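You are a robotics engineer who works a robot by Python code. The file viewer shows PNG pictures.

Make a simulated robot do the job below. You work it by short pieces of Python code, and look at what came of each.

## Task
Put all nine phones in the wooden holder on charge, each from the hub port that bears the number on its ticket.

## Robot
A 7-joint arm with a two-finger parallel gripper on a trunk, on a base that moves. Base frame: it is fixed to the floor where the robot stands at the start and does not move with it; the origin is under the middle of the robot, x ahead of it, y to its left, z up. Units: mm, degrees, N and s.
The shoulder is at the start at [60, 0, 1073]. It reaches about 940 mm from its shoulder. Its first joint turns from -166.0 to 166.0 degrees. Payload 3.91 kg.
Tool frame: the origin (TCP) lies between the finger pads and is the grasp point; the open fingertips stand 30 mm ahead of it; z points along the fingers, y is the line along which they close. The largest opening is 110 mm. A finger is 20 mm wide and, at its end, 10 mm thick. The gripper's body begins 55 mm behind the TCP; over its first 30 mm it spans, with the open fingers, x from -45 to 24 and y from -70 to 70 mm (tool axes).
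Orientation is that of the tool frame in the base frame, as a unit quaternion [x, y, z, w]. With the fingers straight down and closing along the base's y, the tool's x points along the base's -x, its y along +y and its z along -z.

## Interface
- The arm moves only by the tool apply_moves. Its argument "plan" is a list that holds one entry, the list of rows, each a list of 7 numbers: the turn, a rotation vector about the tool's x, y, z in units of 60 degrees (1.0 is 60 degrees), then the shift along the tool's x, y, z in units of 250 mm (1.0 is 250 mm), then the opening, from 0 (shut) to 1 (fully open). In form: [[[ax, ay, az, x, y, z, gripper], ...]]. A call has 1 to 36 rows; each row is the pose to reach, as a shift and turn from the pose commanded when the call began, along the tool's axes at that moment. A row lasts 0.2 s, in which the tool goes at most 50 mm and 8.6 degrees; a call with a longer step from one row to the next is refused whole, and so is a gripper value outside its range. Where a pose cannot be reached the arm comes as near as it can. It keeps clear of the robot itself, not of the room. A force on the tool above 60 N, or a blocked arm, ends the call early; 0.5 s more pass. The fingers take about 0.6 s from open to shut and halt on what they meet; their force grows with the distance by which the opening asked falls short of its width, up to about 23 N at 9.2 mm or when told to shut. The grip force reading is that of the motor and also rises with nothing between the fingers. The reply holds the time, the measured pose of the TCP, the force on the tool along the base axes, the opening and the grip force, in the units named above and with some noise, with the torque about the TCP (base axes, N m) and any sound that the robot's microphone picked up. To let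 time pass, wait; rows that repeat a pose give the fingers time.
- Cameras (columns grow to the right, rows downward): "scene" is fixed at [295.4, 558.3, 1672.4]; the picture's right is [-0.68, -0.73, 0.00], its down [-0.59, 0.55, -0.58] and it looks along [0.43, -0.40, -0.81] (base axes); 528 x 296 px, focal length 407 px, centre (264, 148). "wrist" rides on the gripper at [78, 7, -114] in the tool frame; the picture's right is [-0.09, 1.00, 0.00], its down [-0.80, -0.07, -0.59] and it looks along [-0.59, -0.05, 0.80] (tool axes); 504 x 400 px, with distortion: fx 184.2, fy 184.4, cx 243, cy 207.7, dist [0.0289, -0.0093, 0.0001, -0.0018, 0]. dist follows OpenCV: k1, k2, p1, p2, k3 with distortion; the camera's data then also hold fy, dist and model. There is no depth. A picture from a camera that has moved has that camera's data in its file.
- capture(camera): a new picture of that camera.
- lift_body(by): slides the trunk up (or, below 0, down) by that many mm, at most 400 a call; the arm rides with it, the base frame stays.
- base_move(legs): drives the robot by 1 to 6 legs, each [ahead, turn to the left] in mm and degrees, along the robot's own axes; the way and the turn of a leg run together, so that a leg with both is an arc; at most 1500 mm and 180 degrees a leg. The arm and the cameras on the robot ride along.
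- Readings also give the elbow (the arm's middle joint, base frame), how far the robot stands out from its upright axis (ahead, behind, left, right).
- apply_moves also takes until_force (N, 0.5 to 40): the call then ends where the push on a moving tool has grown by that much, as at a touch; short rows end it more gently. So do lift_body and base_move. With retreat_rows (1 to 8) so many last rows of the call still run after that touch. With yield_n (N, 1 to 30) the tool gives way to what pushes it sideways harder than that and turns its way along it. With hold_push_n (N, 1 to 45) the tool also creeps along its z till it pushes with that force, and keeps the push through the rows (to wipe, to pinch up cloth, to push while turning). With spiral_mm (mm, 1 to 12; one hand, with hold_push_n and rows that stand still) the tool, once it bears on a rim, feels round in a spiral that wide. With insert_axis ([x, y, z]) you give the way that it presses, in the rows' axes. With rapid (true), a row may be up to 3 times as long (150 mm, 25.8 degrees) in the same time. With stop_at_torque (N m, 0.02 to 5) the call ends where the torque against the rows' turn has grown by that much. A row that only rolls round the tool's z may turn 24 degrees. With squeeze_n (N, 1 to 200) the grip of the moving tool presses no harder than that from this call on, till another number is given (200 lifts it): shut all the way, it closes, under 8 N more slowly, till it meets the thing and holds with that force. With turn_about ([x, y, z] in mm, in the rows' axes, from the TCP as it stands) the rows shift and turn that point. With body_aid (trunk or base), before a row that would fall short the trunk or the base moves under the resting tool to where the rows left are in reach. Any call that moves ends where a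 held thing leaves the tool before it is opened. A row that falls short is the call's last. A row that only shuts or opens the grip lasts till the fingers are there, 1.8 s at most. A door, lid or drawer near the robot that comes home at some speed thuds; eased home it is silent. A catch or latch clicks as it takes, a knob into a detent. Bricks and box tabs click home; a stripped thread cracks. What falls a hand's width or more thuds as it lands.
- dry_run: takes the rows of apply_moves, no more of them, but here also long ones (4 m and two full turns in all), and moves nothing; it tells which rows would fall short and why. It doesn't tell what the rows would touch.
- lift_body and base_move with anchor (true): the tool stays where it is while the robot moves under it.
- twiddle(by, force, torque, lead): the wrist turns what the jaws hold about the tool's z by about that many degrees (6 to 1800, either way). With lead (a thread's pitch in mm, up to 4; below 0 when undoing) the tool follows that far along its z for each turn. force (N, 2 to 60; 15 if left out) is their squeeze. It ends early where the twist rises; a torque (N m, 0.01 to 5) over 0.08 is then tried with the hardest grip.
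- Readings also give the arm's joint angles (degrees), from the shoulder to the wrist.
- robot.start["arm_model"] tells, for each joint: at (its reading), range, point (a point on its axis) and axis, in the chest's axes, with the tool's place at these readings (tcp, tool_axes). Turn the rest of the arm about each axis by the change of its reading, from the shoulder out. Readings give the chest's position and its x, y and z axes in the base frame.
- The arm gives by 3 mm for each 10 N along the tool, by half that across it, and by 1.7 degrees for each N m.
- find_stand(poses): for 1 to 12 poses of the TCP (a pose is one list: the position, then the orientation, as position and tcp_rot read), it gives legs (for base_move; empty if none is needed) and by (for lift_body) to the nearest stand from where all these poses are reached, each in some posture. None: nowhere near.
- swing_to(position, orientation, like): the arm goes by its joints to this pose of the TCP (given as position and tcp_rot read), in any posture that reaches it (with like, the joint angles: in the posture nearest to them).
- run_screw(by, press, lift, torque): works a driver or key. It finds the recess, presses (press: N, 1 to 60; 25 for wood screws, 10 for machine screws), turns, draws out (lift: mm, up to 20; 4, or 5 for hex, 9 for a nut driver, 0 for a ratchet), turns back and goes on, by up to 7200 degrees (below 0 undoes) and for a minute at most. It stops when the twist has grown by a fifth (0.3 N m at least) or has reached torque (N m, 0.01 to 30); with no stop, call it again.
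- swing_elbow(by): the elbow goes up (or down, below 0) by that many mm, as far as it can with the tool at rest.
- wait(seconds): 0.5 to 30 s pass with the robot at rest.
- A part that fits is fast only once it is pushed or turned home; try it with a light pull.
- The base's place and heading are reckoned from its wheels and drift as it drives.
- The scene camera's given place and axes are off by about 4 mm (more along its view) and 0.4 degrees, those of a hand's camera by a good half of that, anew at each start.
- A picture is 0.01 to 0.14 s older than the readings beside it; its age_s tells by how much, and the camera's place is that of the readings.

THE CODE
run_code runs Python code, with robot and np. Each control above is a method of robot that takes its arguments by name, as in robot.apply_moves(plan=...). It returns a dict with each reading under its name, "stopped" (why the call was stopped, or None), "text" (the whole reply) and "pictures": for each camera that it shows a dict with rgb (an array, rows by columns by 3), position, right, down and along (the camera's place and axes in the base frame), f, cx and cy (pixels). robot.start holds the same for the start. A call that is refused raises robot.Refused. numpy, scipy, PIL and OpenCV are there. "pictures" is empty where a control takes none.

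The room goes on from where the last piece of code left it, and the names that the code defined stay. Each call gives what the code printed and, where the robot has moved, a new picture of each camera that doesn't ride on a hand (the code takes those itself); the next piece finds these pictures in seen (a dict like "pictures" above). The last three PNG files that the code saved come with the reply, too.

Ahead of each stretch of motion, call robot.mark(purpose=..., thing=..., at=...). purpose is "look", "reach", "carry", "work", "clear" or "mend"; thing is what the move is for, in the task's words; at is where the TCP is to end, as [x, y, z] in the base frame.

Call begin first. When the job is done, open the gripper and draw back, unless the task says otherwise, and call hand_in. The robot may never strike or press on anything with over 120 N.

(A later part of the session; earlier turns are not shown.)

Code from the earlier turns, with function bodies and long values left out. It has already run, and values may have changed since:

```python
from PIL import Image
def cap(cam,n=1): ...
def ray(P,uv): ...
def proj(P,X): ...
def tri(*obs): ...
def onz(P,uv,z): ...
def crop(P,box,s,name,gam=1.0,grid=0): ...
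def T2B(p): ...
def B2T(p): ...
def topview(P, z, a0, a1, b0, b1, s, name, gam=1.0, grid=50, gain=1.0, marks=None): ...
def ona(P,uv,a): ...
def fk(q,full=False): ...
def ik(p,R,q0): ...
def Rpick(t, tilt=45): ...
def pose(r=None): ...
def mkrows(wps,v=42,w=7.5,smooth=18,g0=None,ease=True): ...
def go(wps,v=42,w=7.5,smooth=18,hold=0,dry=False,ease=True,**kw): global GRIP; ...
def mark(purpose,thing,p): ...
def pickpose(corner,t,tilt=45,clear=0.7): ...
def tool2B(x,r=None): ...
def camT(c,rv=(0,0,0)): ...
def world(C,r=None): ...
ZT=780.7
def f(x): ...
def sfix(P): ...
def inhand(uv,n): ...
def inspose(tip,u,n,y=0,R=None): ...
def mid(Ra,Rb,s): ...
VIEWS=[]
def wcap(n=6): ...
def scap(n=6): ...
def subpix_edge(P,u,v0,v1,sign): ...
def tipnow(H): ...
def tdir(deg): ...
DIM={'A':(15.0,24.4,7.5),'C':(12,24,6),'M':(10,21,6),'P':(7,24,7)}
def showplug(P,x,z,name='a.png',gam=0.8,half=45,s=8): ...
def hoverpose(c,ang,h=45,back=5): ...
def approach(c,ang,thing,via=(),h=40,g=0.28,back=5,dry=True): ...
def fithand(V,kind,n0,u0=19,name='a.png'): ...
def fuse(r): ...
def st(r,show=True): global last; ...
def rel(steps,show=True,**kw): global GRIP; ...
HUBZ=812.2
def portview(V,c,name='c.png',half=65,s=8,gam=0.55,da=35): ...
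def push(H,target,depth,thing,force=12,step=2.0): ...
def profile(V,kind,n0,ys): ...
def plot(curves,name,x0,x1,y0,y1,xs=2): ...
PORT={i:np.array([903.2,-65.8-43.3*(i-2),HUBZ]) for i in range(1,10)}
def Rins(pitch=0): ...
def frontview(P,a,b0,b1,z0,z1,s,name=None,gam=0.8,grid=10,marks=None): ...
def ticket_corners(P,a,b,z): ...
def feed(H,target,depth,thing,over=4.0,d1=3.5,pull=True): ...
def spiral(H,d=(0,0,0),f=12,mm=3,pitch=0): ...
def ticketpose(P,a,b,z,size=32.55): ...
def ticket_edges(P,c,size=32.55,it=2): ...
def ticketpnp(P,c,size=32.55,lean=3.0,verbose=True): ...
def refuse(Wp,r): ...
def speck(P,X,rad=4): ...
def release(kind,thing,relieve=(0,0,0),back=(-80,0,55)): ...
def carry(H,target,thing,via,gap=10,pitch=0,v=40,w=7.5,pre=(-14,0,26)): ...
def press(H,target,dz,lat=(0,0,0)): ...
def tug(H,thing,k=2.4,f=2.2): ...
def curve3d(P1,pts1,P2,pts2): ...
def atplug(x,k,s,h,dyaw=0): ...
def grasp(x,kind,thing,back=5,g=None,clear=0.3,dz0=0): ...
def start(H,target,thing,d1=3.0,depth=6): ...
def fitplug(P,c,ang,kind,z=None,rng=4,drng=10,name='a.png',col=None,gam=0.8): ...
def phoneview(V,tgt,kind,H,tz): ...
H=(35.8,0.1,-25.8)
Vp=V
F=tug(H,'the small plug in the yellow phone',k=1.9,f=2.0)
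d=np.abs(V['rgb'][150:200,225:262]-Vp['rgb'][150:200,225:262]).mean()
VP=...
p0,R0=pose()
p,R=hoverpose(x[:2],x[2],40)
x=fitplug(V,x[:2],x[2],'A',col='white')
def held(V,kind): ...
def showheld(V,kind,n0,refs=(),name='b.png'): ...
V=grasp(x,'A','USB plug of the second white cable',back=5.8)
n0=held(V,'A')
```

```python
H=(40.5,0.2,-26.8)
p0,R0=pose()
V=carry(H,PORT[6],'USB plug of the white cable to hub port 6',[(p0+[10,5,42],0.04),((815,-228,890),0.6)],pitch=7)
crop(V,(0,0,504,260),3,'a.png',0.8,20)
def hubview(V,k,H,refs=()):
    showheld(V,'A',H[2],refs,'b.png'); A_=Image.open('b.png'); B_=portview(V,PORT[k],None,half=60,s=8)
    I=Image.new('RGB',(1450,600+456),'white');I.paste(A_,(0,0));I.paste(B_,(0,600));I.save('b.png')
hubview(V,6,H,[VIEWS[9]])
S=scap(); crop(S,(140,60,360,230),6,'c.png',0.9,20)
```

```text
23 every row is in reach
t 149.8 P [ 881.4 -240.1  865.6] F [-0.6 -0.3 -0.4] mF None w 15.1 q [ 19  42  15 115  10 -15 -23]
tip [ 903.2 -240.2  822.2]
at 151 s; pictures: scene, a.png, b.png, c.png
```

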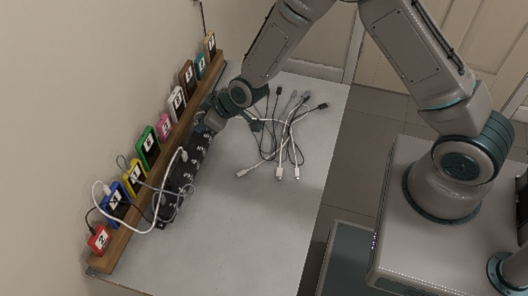

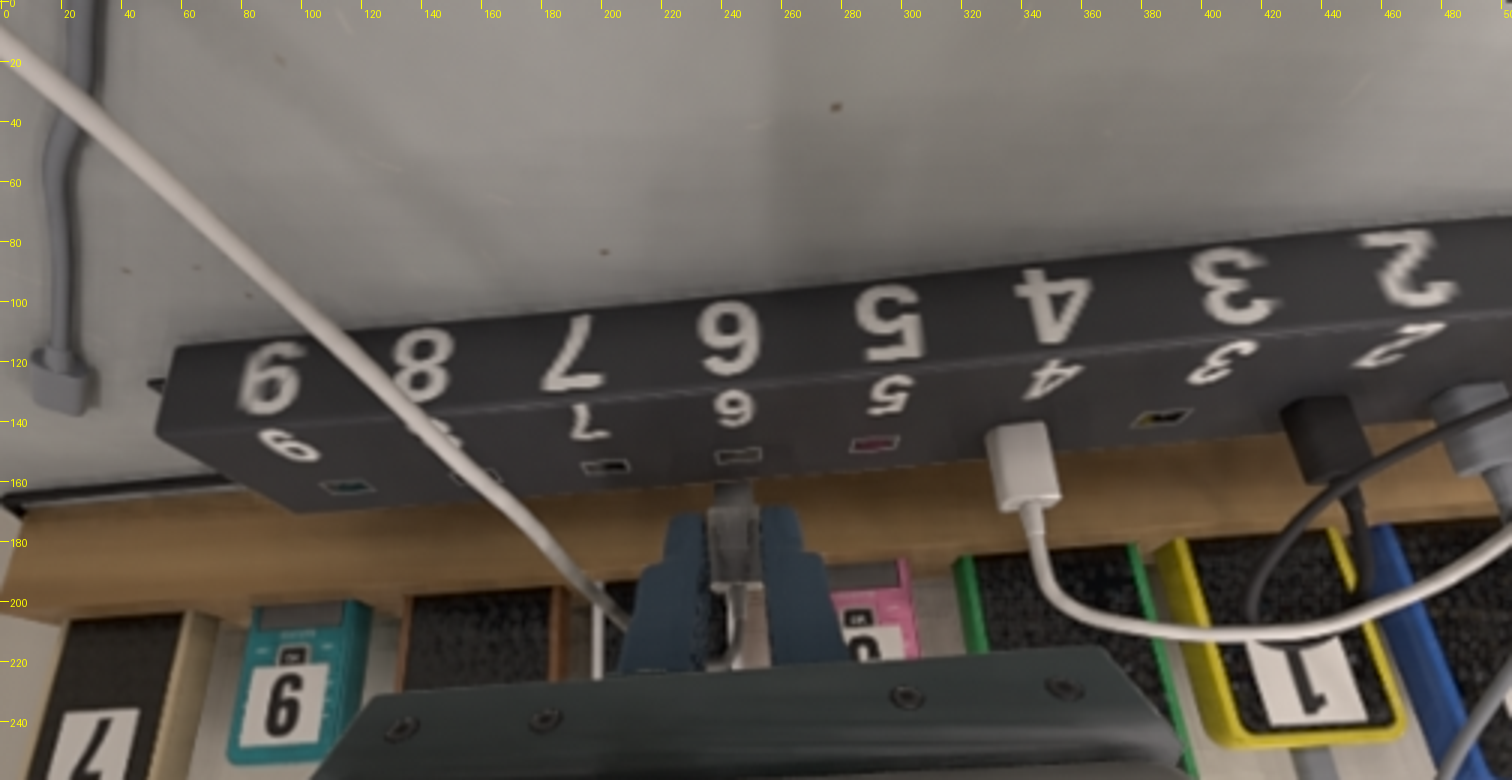

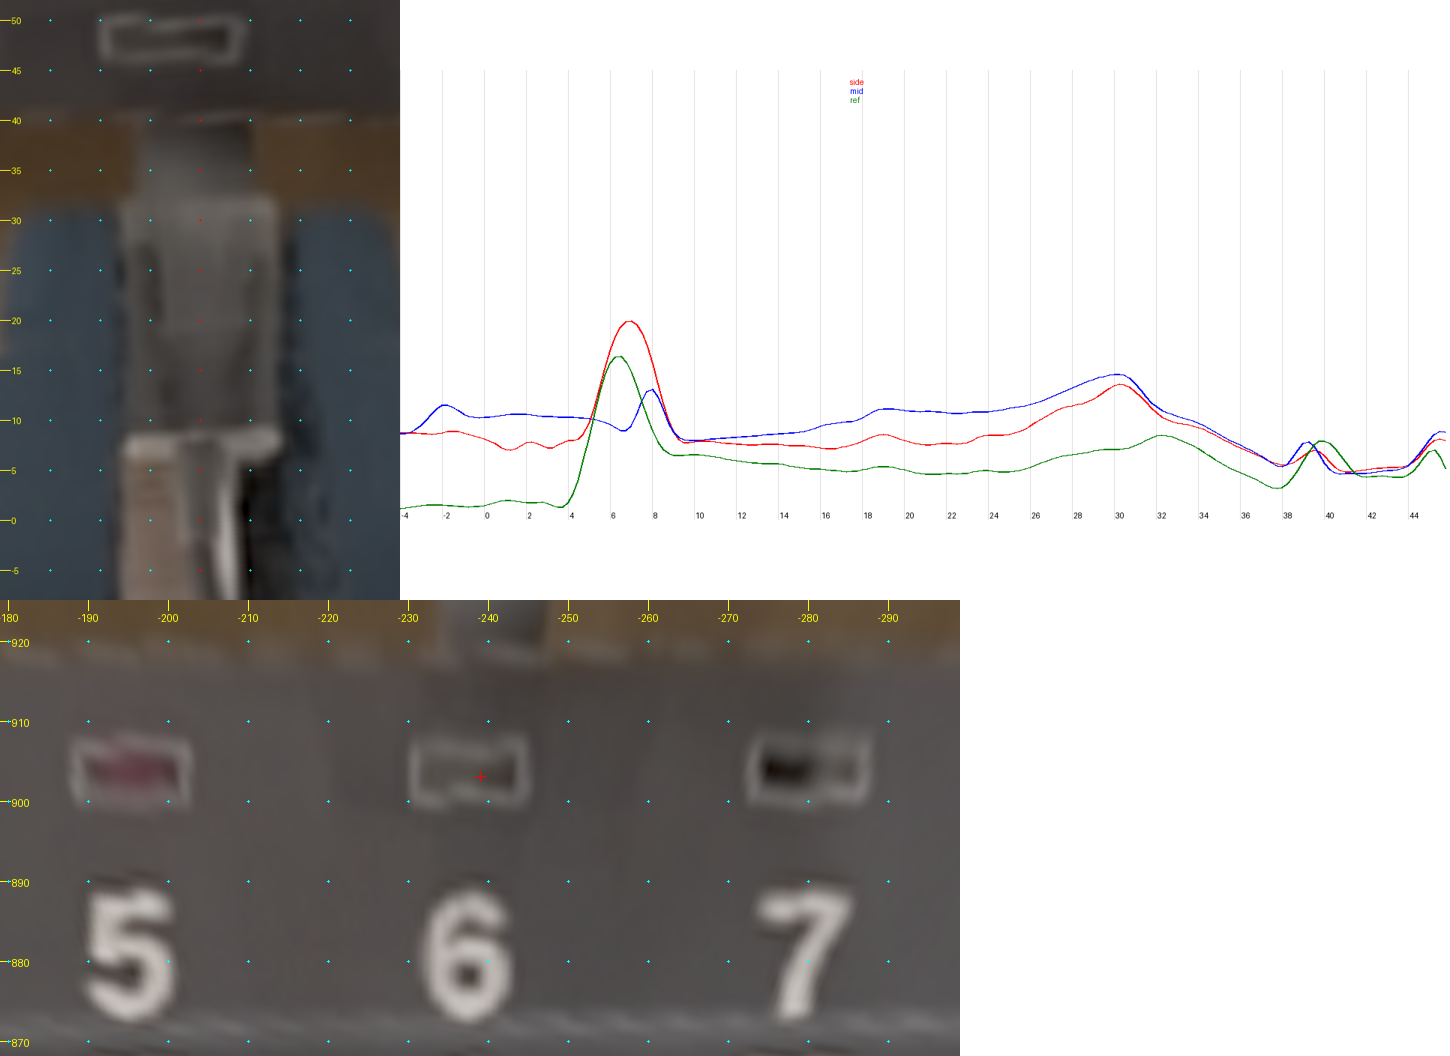

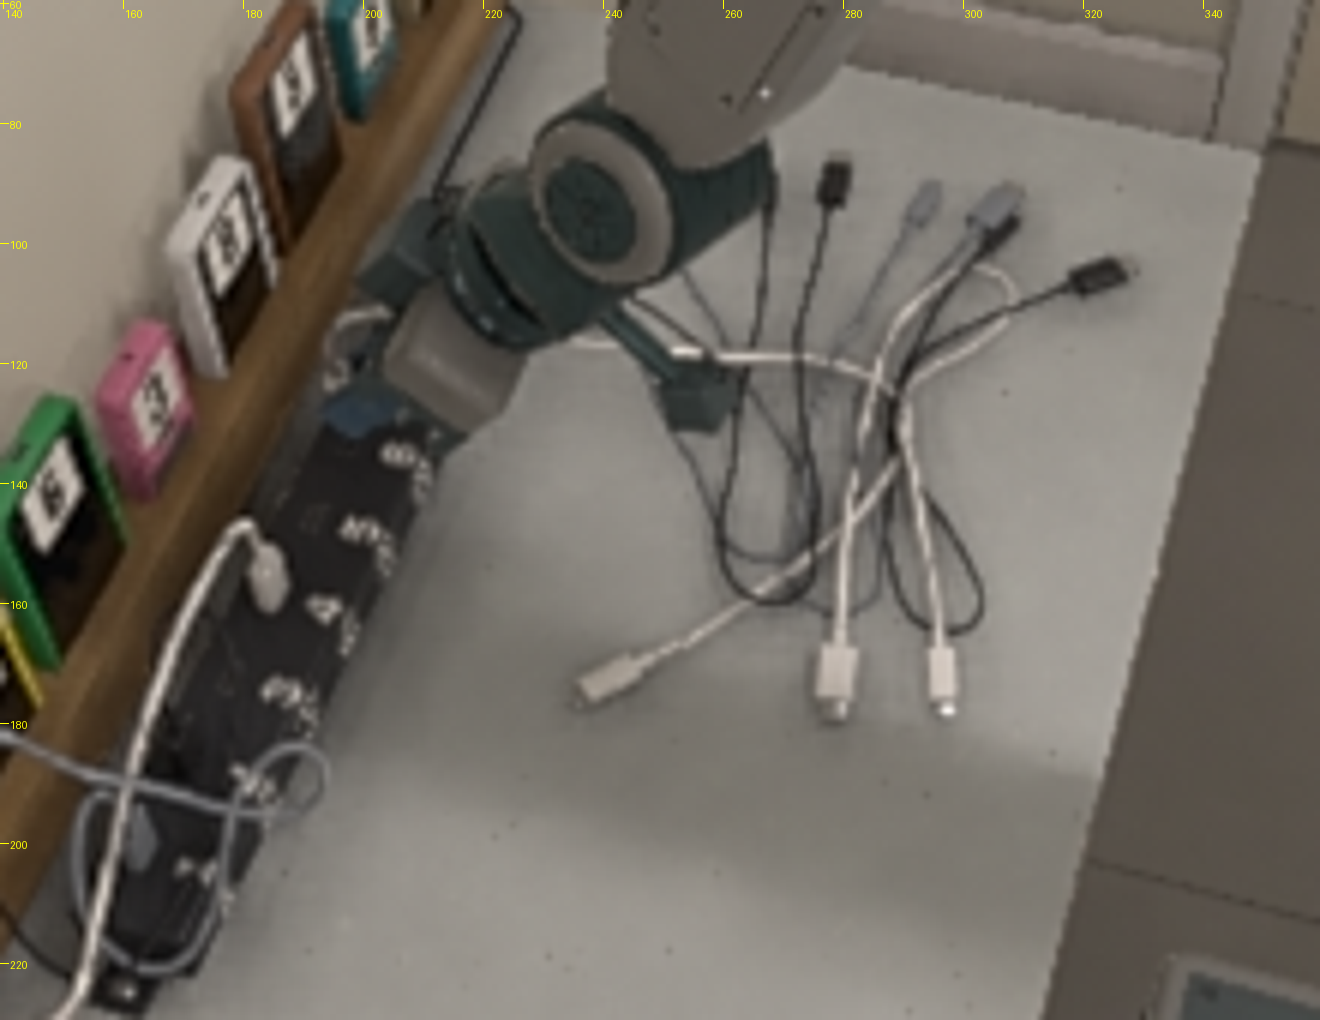

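```python
H=(40.4,0.5,-27.1)
dep=start(H,[902.7,-237.6,HUBZ],'USB plug into hub port 6',depth=9)
V=wcap(); crop(V,(222,148,266,182),20,'a.png',0.6,2)
```

```text
t 152.0 P [ 880.6 -237.6  853.7] F [-1.6 -0.4  2.5] mF [-2.  -0.5  3.4] w 15.1 q [ 18  44  15 115  10 -16 -23]
start: tip [ 902.7 -237.3  810.3] depth 1.9
at 152 s; pictures: scene, a.png
```

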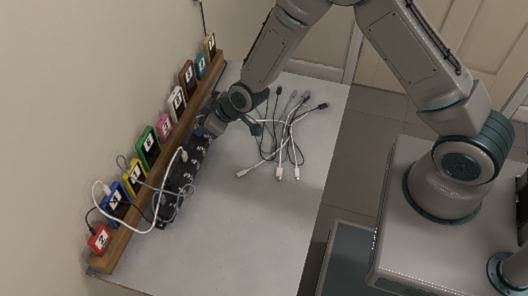

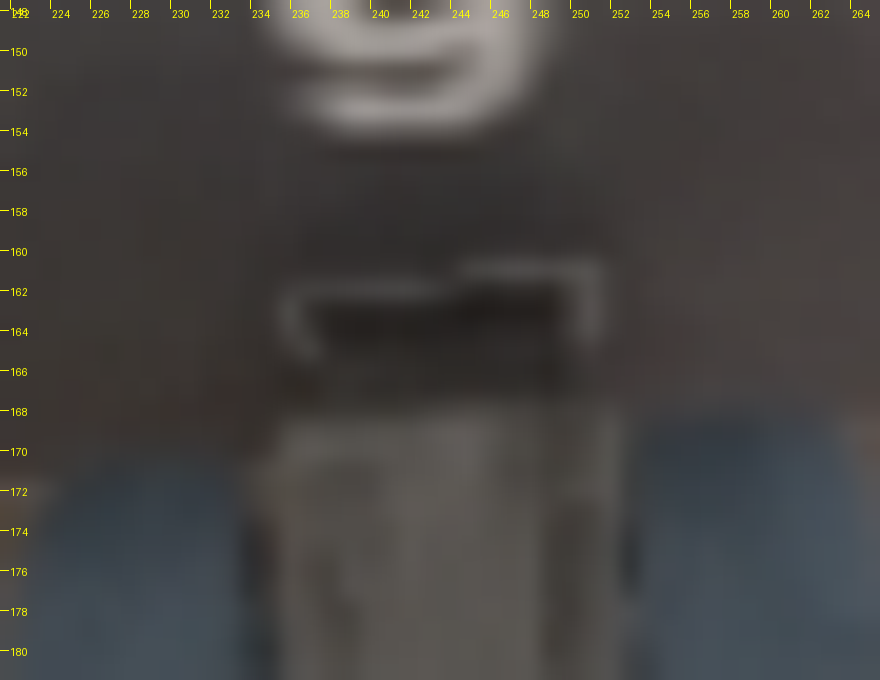

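```python
def finish(H,target,full,thing,over=3.3,f=2.6):
    F=B2T(last['mean force']); dep=target[2]-tipnow(H)[2]
    r=press(H,target,max(full-dep,0)+over,lat=[F[0]*.25,F[1]*.25,0]); snap='snap' in r['text']
    Vp=wcap(6)
    if not snap: print('NO SNAP'); crop(Vp,(205,135,285,205),10,'a.png',0.7,5); return None
    F=tug(H,thing,k=1.95,f=f); V=wcap(6)
    d=np.abs(V['rgb'][140:200,215:272]-Vp['rgb'][140:200,215:272]).mean(); print('picture change %.1f'%d)
    I=Image.new('RGB',(1280,560));I.paste(crop(Vp,(205,135,285,205),8,None,0.7,5),(0,0));I.paste(crop(V,(205,135,285,205),8,None,0.7,5),(640,0));I.save('a.png')
    return F if (F[2]<-0.3 and d<4) else None
F=finish(H,PORT[6],9.0,'the USB plug in port 6')
if F is not None:
    wp=release('A','white cable in port 6',(0,0,F[2]/2.5),(-80,25,65)); go(wp,v=34)
    S=scap(10); topview(S,784,540,960,-560,-80,3,'b.png',grid=20)
    V=wcap(); crop(V,(0,0,504,260),3,'c.png',0.8,20)
```

```text
t 153.5 P [ 879.7 -237.7  846.6] F [ 0.2  0.5 11.3] mF [-0.7  0.  11. ] w 15.1 q [ 19  45  15 116   9 -18 -23]
    ['heard: snap']
pressed: tip [ 902.5 -237.4  803.6] depth 8.6
t 154.4 P [ 880.4 -237.2  847.4] F [ 0.6  0.3 -5.4] mF [ 0.4 -0.1 -4.2] w 15.1 q [ 18  45  15 115  10 -17 -23]
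pull: rose 0.3
picture change 2.3
t 156.5 P [ 800.3 -212.6  913.4] F [-0.7  0.5 -0.5] mF None w 28.9 q [ 19  29  17 132  12 -18 -20]
at 157 s; pictures: scene, a.png, b.png, c.png
```

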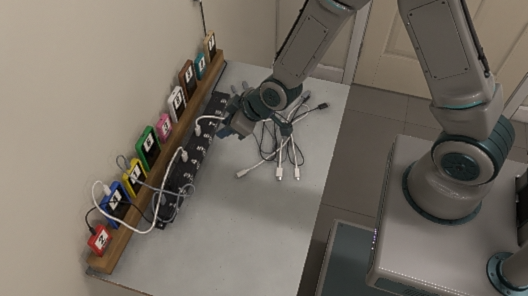

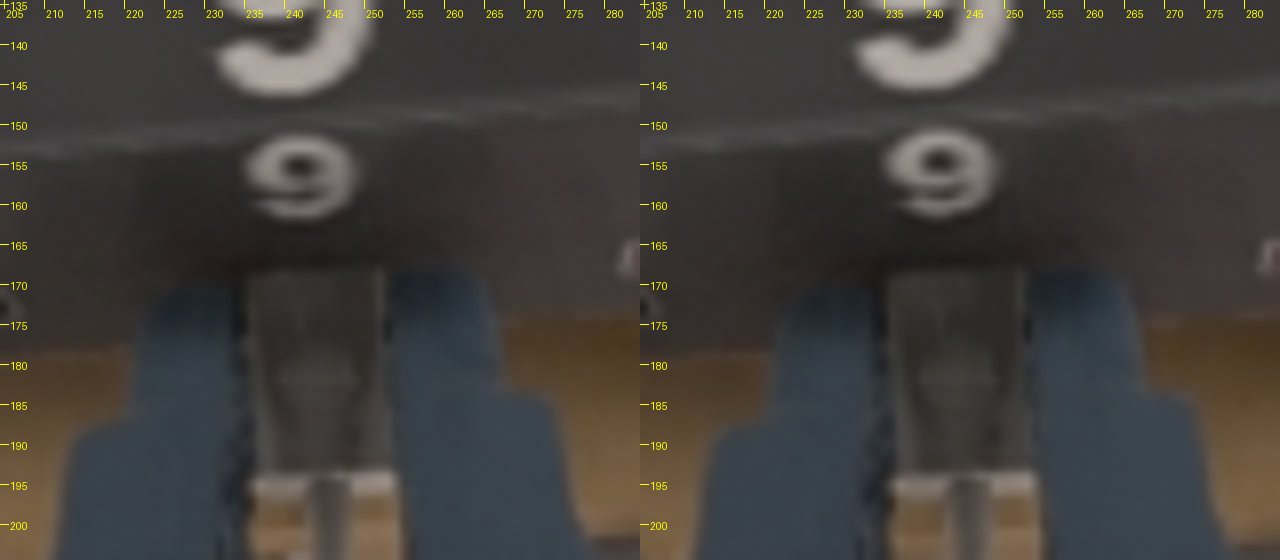

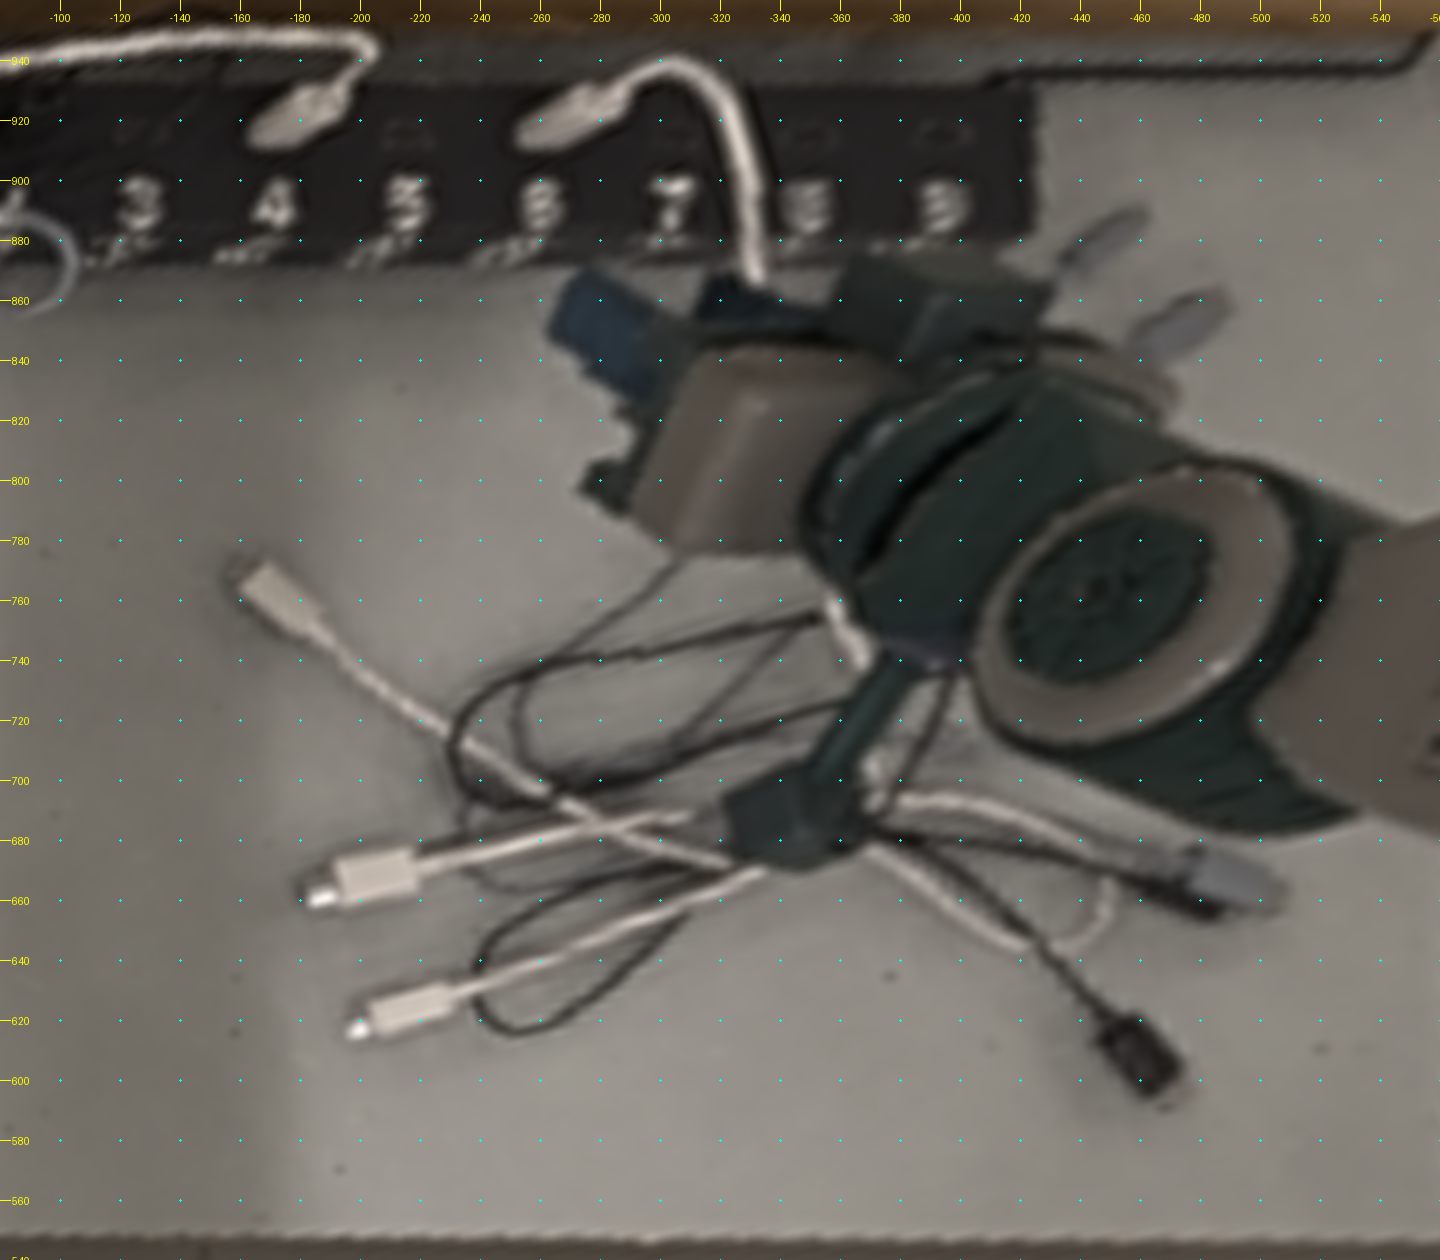

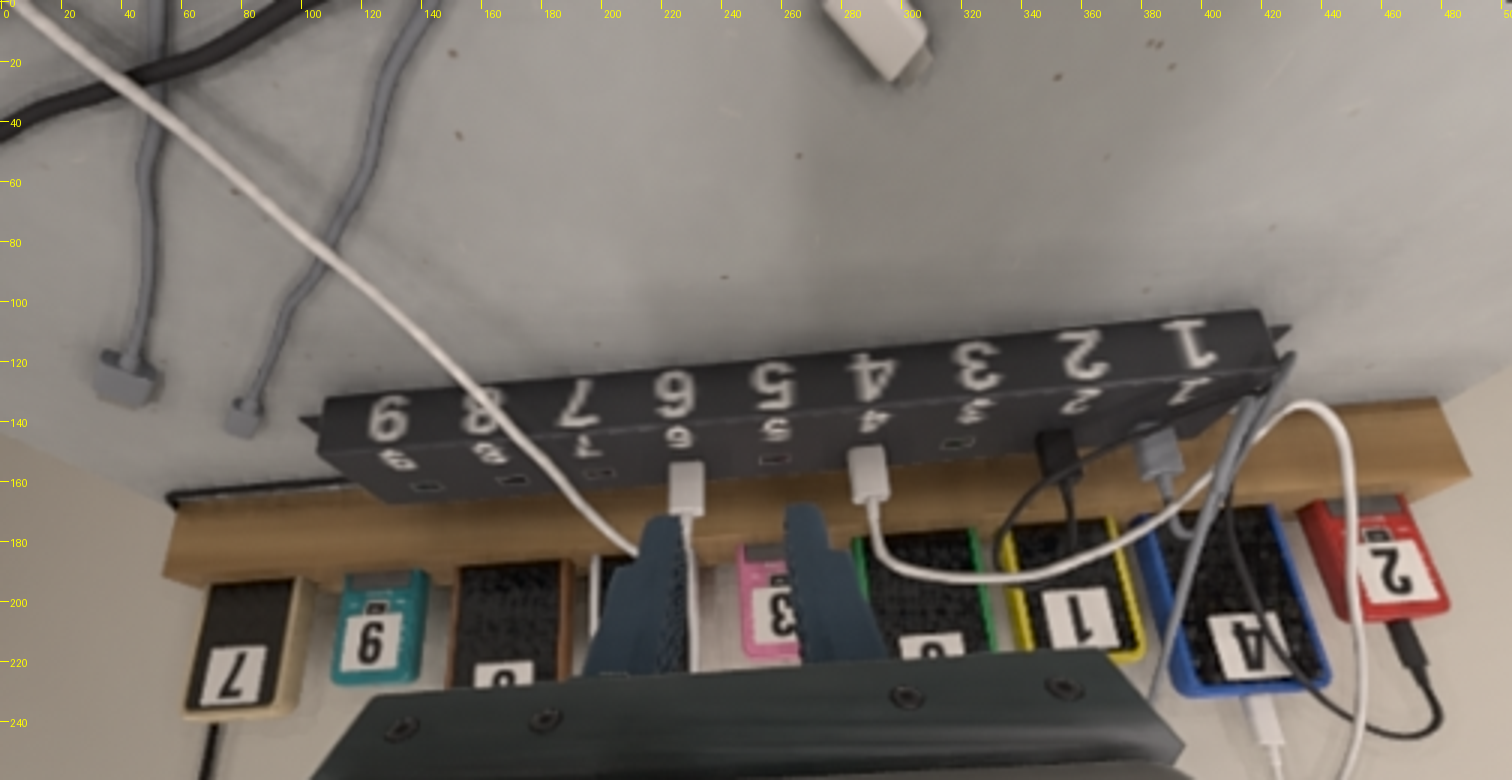

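```python
x=fitplug(S,(667,-204),98,'A',col='white',name=None)
c=x[:2]+[-3,1]
p0,R0=pose(); p,R=hoverpose(c,x[2],40)
V=approach(c,x[2],'USB plug of the third white cable',via=[((p0+p)/2+[0,10,40],mid(R0,R,.55),0.3)])
x=fitplug(V,c,x[2],'A',col='white')
crop(V,(0,0,504,260),3,'b.png',0.9,20); print('elbow',B2T(last['elbow']))
```

```text
fit a,b,ang,w,l [ 667.8 -204.1   98.7   14.9   24.6] score 2.93
17 every row is in reach
t 160.3 P [ 668.1 -223.3  847.5] F [ 0.3  0.5 -0.4] mF None w 31.0 q [ 25  44   0 120  45  55  16]
fit a,b,ang,w,l [ 666.5 -197.7  104.7   16.    23.2] score 3.69
elbow [ 566.  -308.7 1318. ]
at 160 s; pictures: scene, a.png, b.png
```

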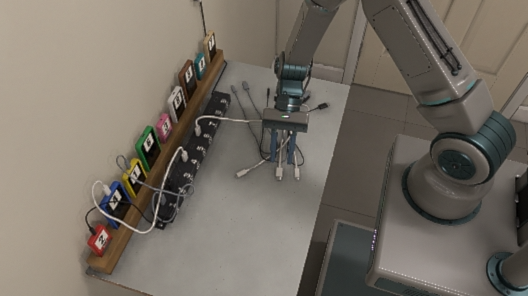

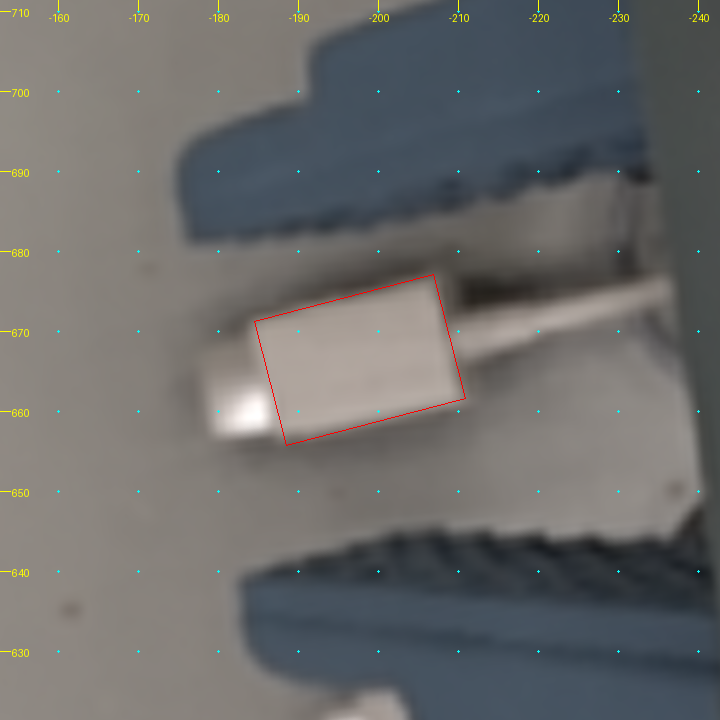

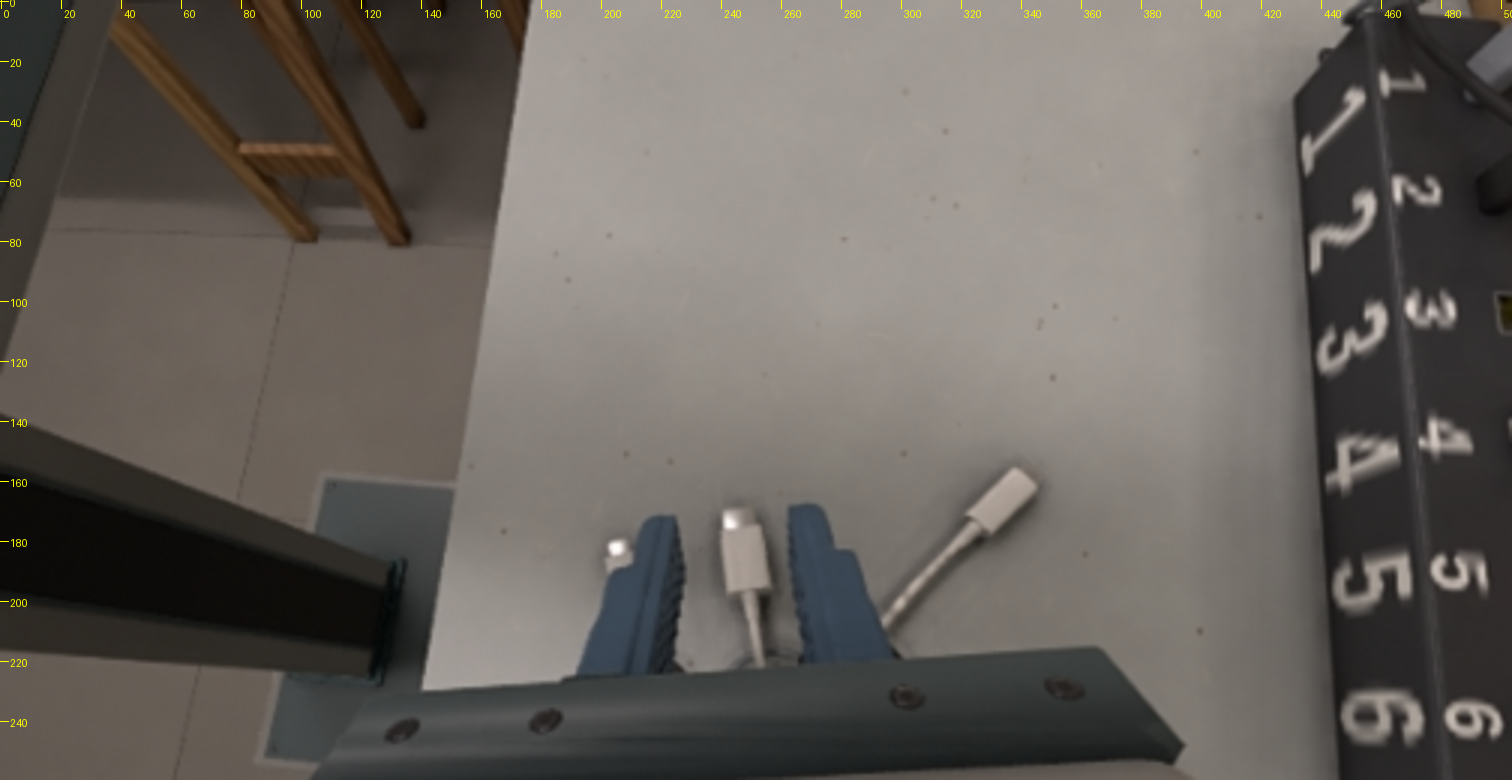

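```python
V=grasp(x,'A','USB plug of the third white cable',back=5.8)
n0=held(V,'A'); showheld(V,'A',n0)
```

```text
t 161.2 P [ 671.4 -214.7  813.5] F [ 0.5 -0.1  0.6] mF None w 26.4 q [ 23  50   0 115  42  55  14]
t 162.1 P [ 671.8 -216.9  808.7] F [ 0.5 -0.8 -0.4] mF None w 21.0 q [ 23  51   0 115  42  55  14]
height over contact -0.2, fz -0.4, up 0.0
t 162.8 P [ 672.2 -217.   808.7] F [ 0.1  0.2 -0.3] mF [-0.1  0.   0.1] w 15.2 q [ 23  51   0 115  42  55  14]
n flat -24.28
at 163 s; pictures: scene, b.png
```

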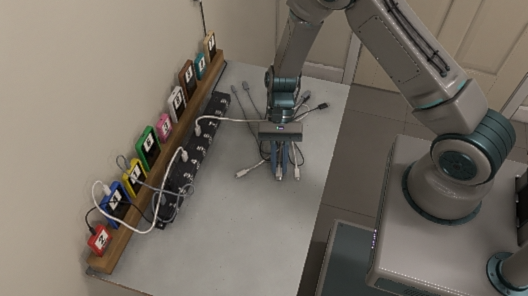

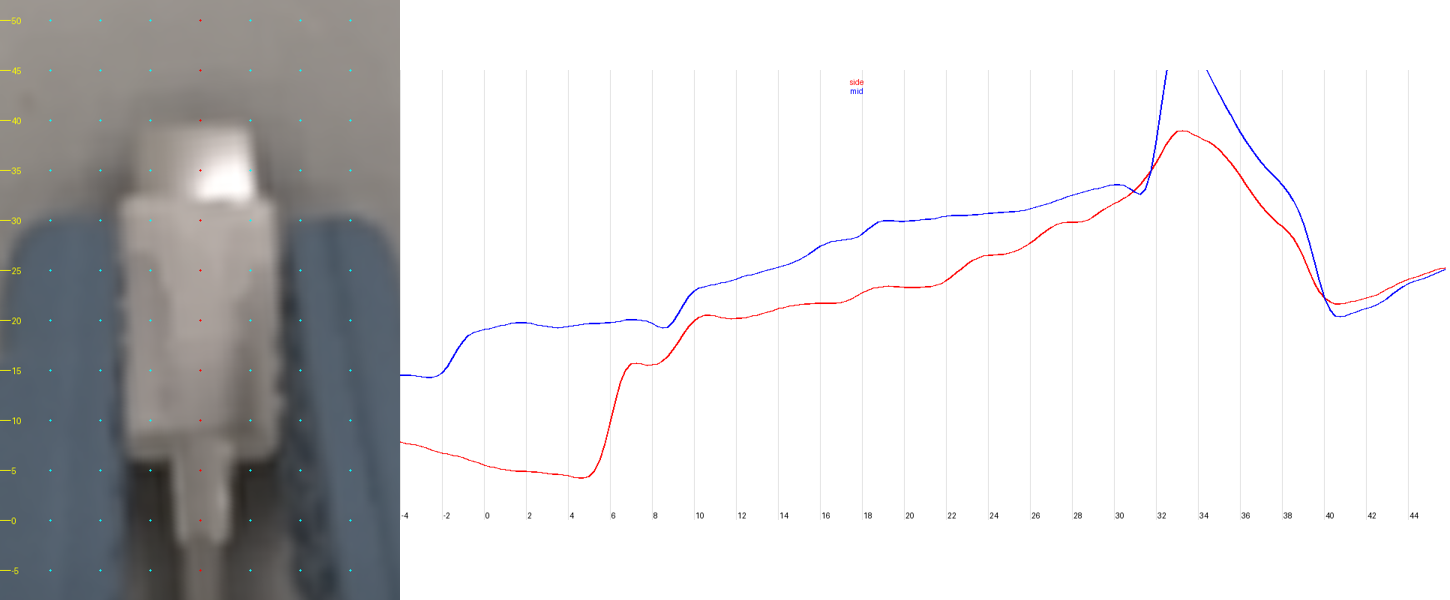

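```python
PORT={i:np.array([902.8,-65.8-42.95*(i-2),HUBZ]) for i in range(1,10)}
H=(40.0,0.5,-25.8)
p0,R0=pose()
V=carry(H,PORT[5],'USB plug of the white cable to hub port 5',[(p0+[10,8,45],0.04),((780,-195,890),0.6)],pitch=9)
crop(V,(0,0,504,260),3,'a.png',0.8,20)
hubview(V,5,H,[VIEWS[9]])
S=scap(); crop(S,(140,60,360,230),6,'c.png',0.9,20)
```

```text
17 every row is in reach
t 166.7 P [ 881.7 -196.2  866.6] F [ 0.3 -0.1  0. ] mF None w 15.2 q [  8  41   8 115  12 -12 -17]
tip [ 901.2 -195.6  823.1]
at 167 s; pictures: scene, a.png, b.png, c.png
```

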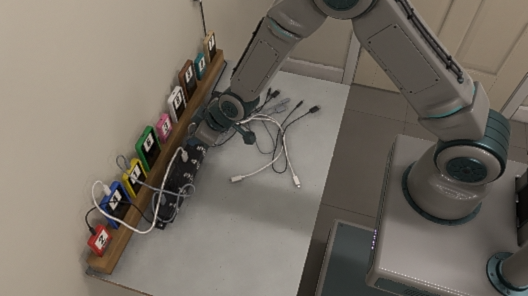

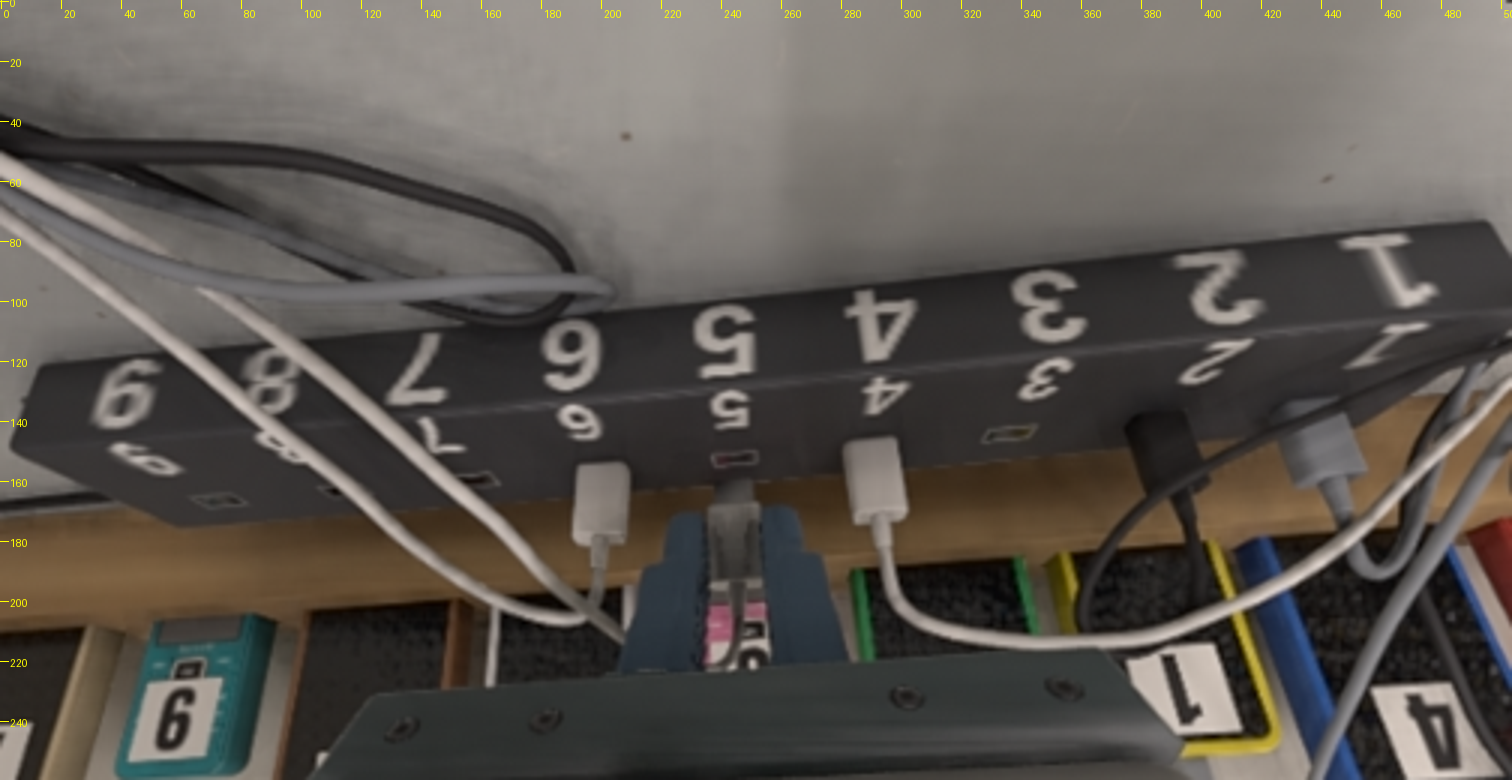

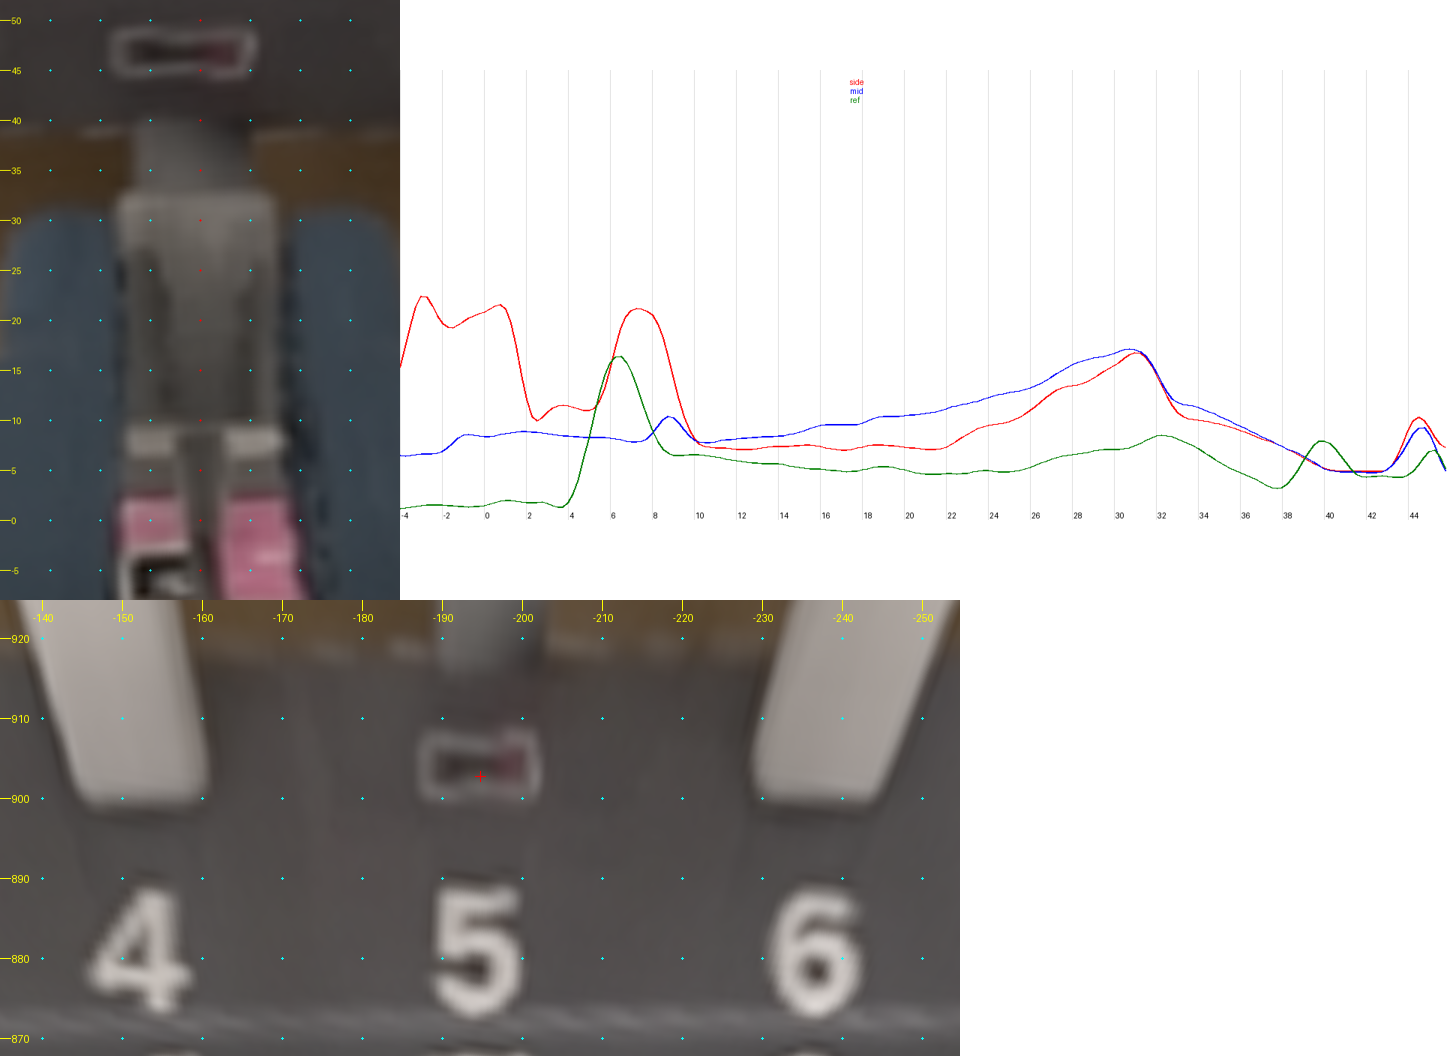

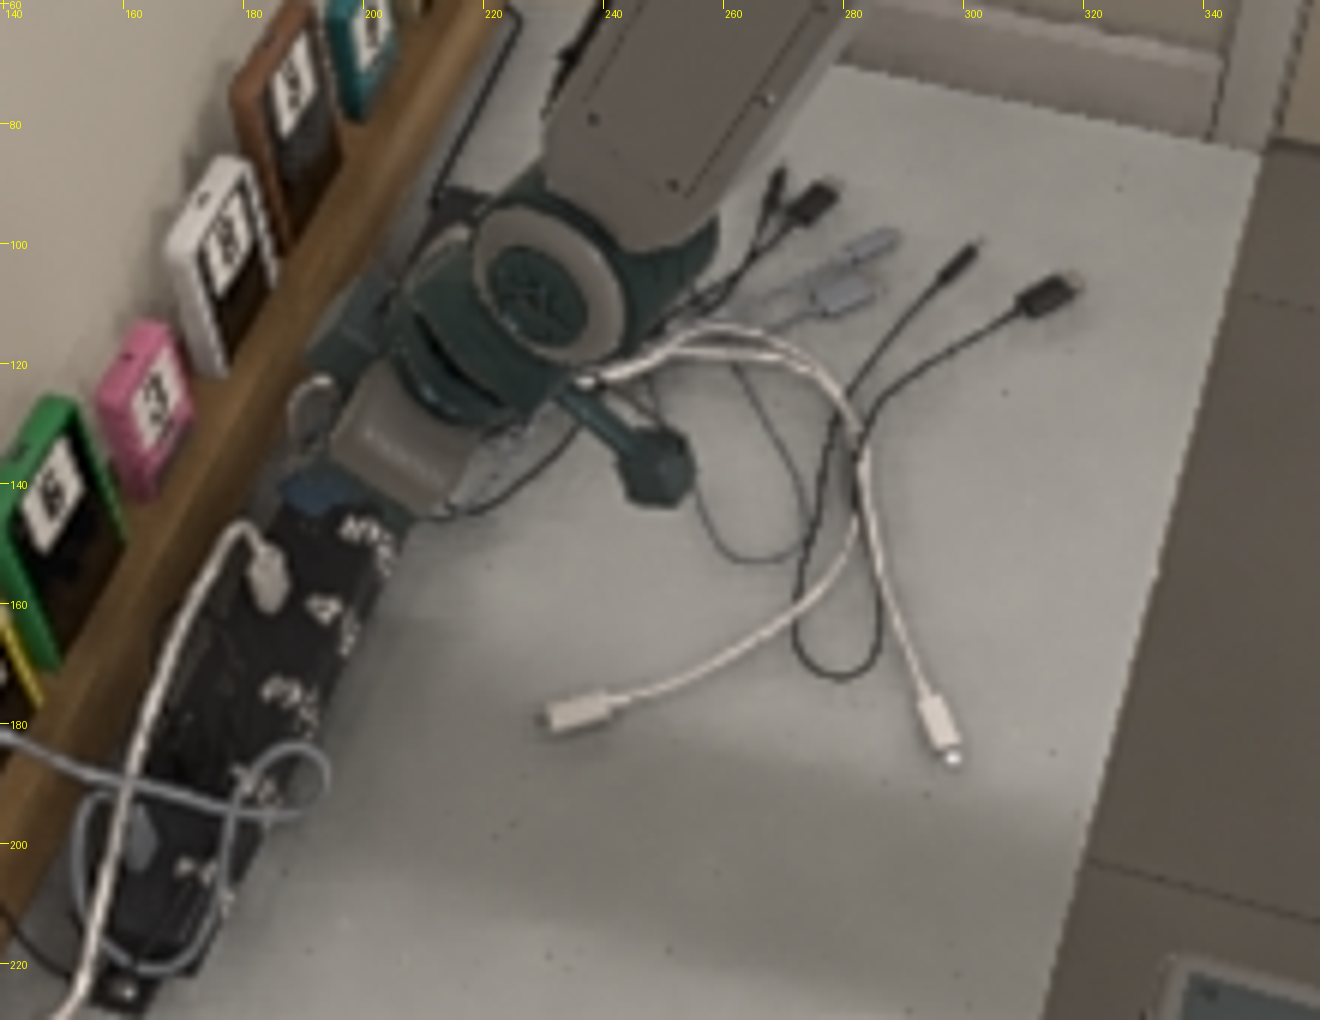

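```python
def tug(H,thing,k=None,f=2.2):
    F=B2T(last.get('mean force',last['contact_force'])); z0=tipnow(H)[2]; dz=F[2]/2.3+f/2.3
    mark('work','light pull on '+thing,pose()[0]+[0,0,0.5]); d=np.array([0.1*dz,0,dz])
    r=rel([(d*.6,0),(d,0),(d,0),(d,0)]); F=B2T(r.get('mean force',r['contact_force']))
    if F[2]>-0.7 and tipnow(H)[2]-z0<1.2:
        e=(F[2]+f*.8)/2.2; r=rel([((0,0,e),0)]*3); F=B2T(r.get('mean force',r['contact_force']))
    print('pull: rose %.1f'%(tipnow(H)[2]-z0)); return F
H=(40.0,0.6,-25.9)
dep=start(H,[902.8,-194.6,HUBZ],'USB plug into hub port 5',depth=9)
F=None
if dep>0.4: F=finish(H,PORT[5],8.8,'the USB plug in port 5',f=2.4)
else: V=wcap(); crop(V,(222,148,266,182),20,'a.png',0.6,2)
if F is not None:
    wp=release('A','white cable in port 5',(0,0,F[2]/2.5),(-85,25,70)); go(wp,v=34)
    S=scap(10); topview(S,784,540,960,-560,-80,3,'b.png',grid=20)
    V=wcap(); crop(V,(0,0,504,260),3,'c.png',0.8,20)
```

```text
t 168.3 P [ 882.7 -195.2  854. ] F [-0.1  0.3  3.7] mF [-0.3  0.2  3.9] w 15.2 q [  8  43   8 114  11 -14 -16]
start: tip [ 902.4 -194.5  810.6] depth 1.6
t 169.8 P [ 882.3 -195.3  847.1] F [-0.7  0.4 10.1] mF [0.1 0.6 8.7] w 15.2 q [  8  44   9 115  11 -15 -16]
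    ['heard: snap']
pressed: tip [ 902.3 -194.6  803.8] depth 8.4
t 170.7 P [ 882.4 -195.5  847.3] F [-0.2  1.6  0.5] mF [-0.3  1.2  0.8] w 15.2 q [  8  44   8 114  11 -14 -16]
t 171.4 P [ 883.1 -195.7  847.8] F [-0.7  2.  -1.4] mF [-0.7  2.4 -2.2] w 15.2 q [  8  44   8 114  11 -14 -16]
pull: rose 0.5
picture change 2.3
t 173.8 P [ 798.5 -169.9  917.3] F [ 0.9 -0.  -0.2] mF None w 29.3 q [  5  27   8 131  14 -15 -15]
at 174 s; pictures: scene, a.png, b.png, c.png
```

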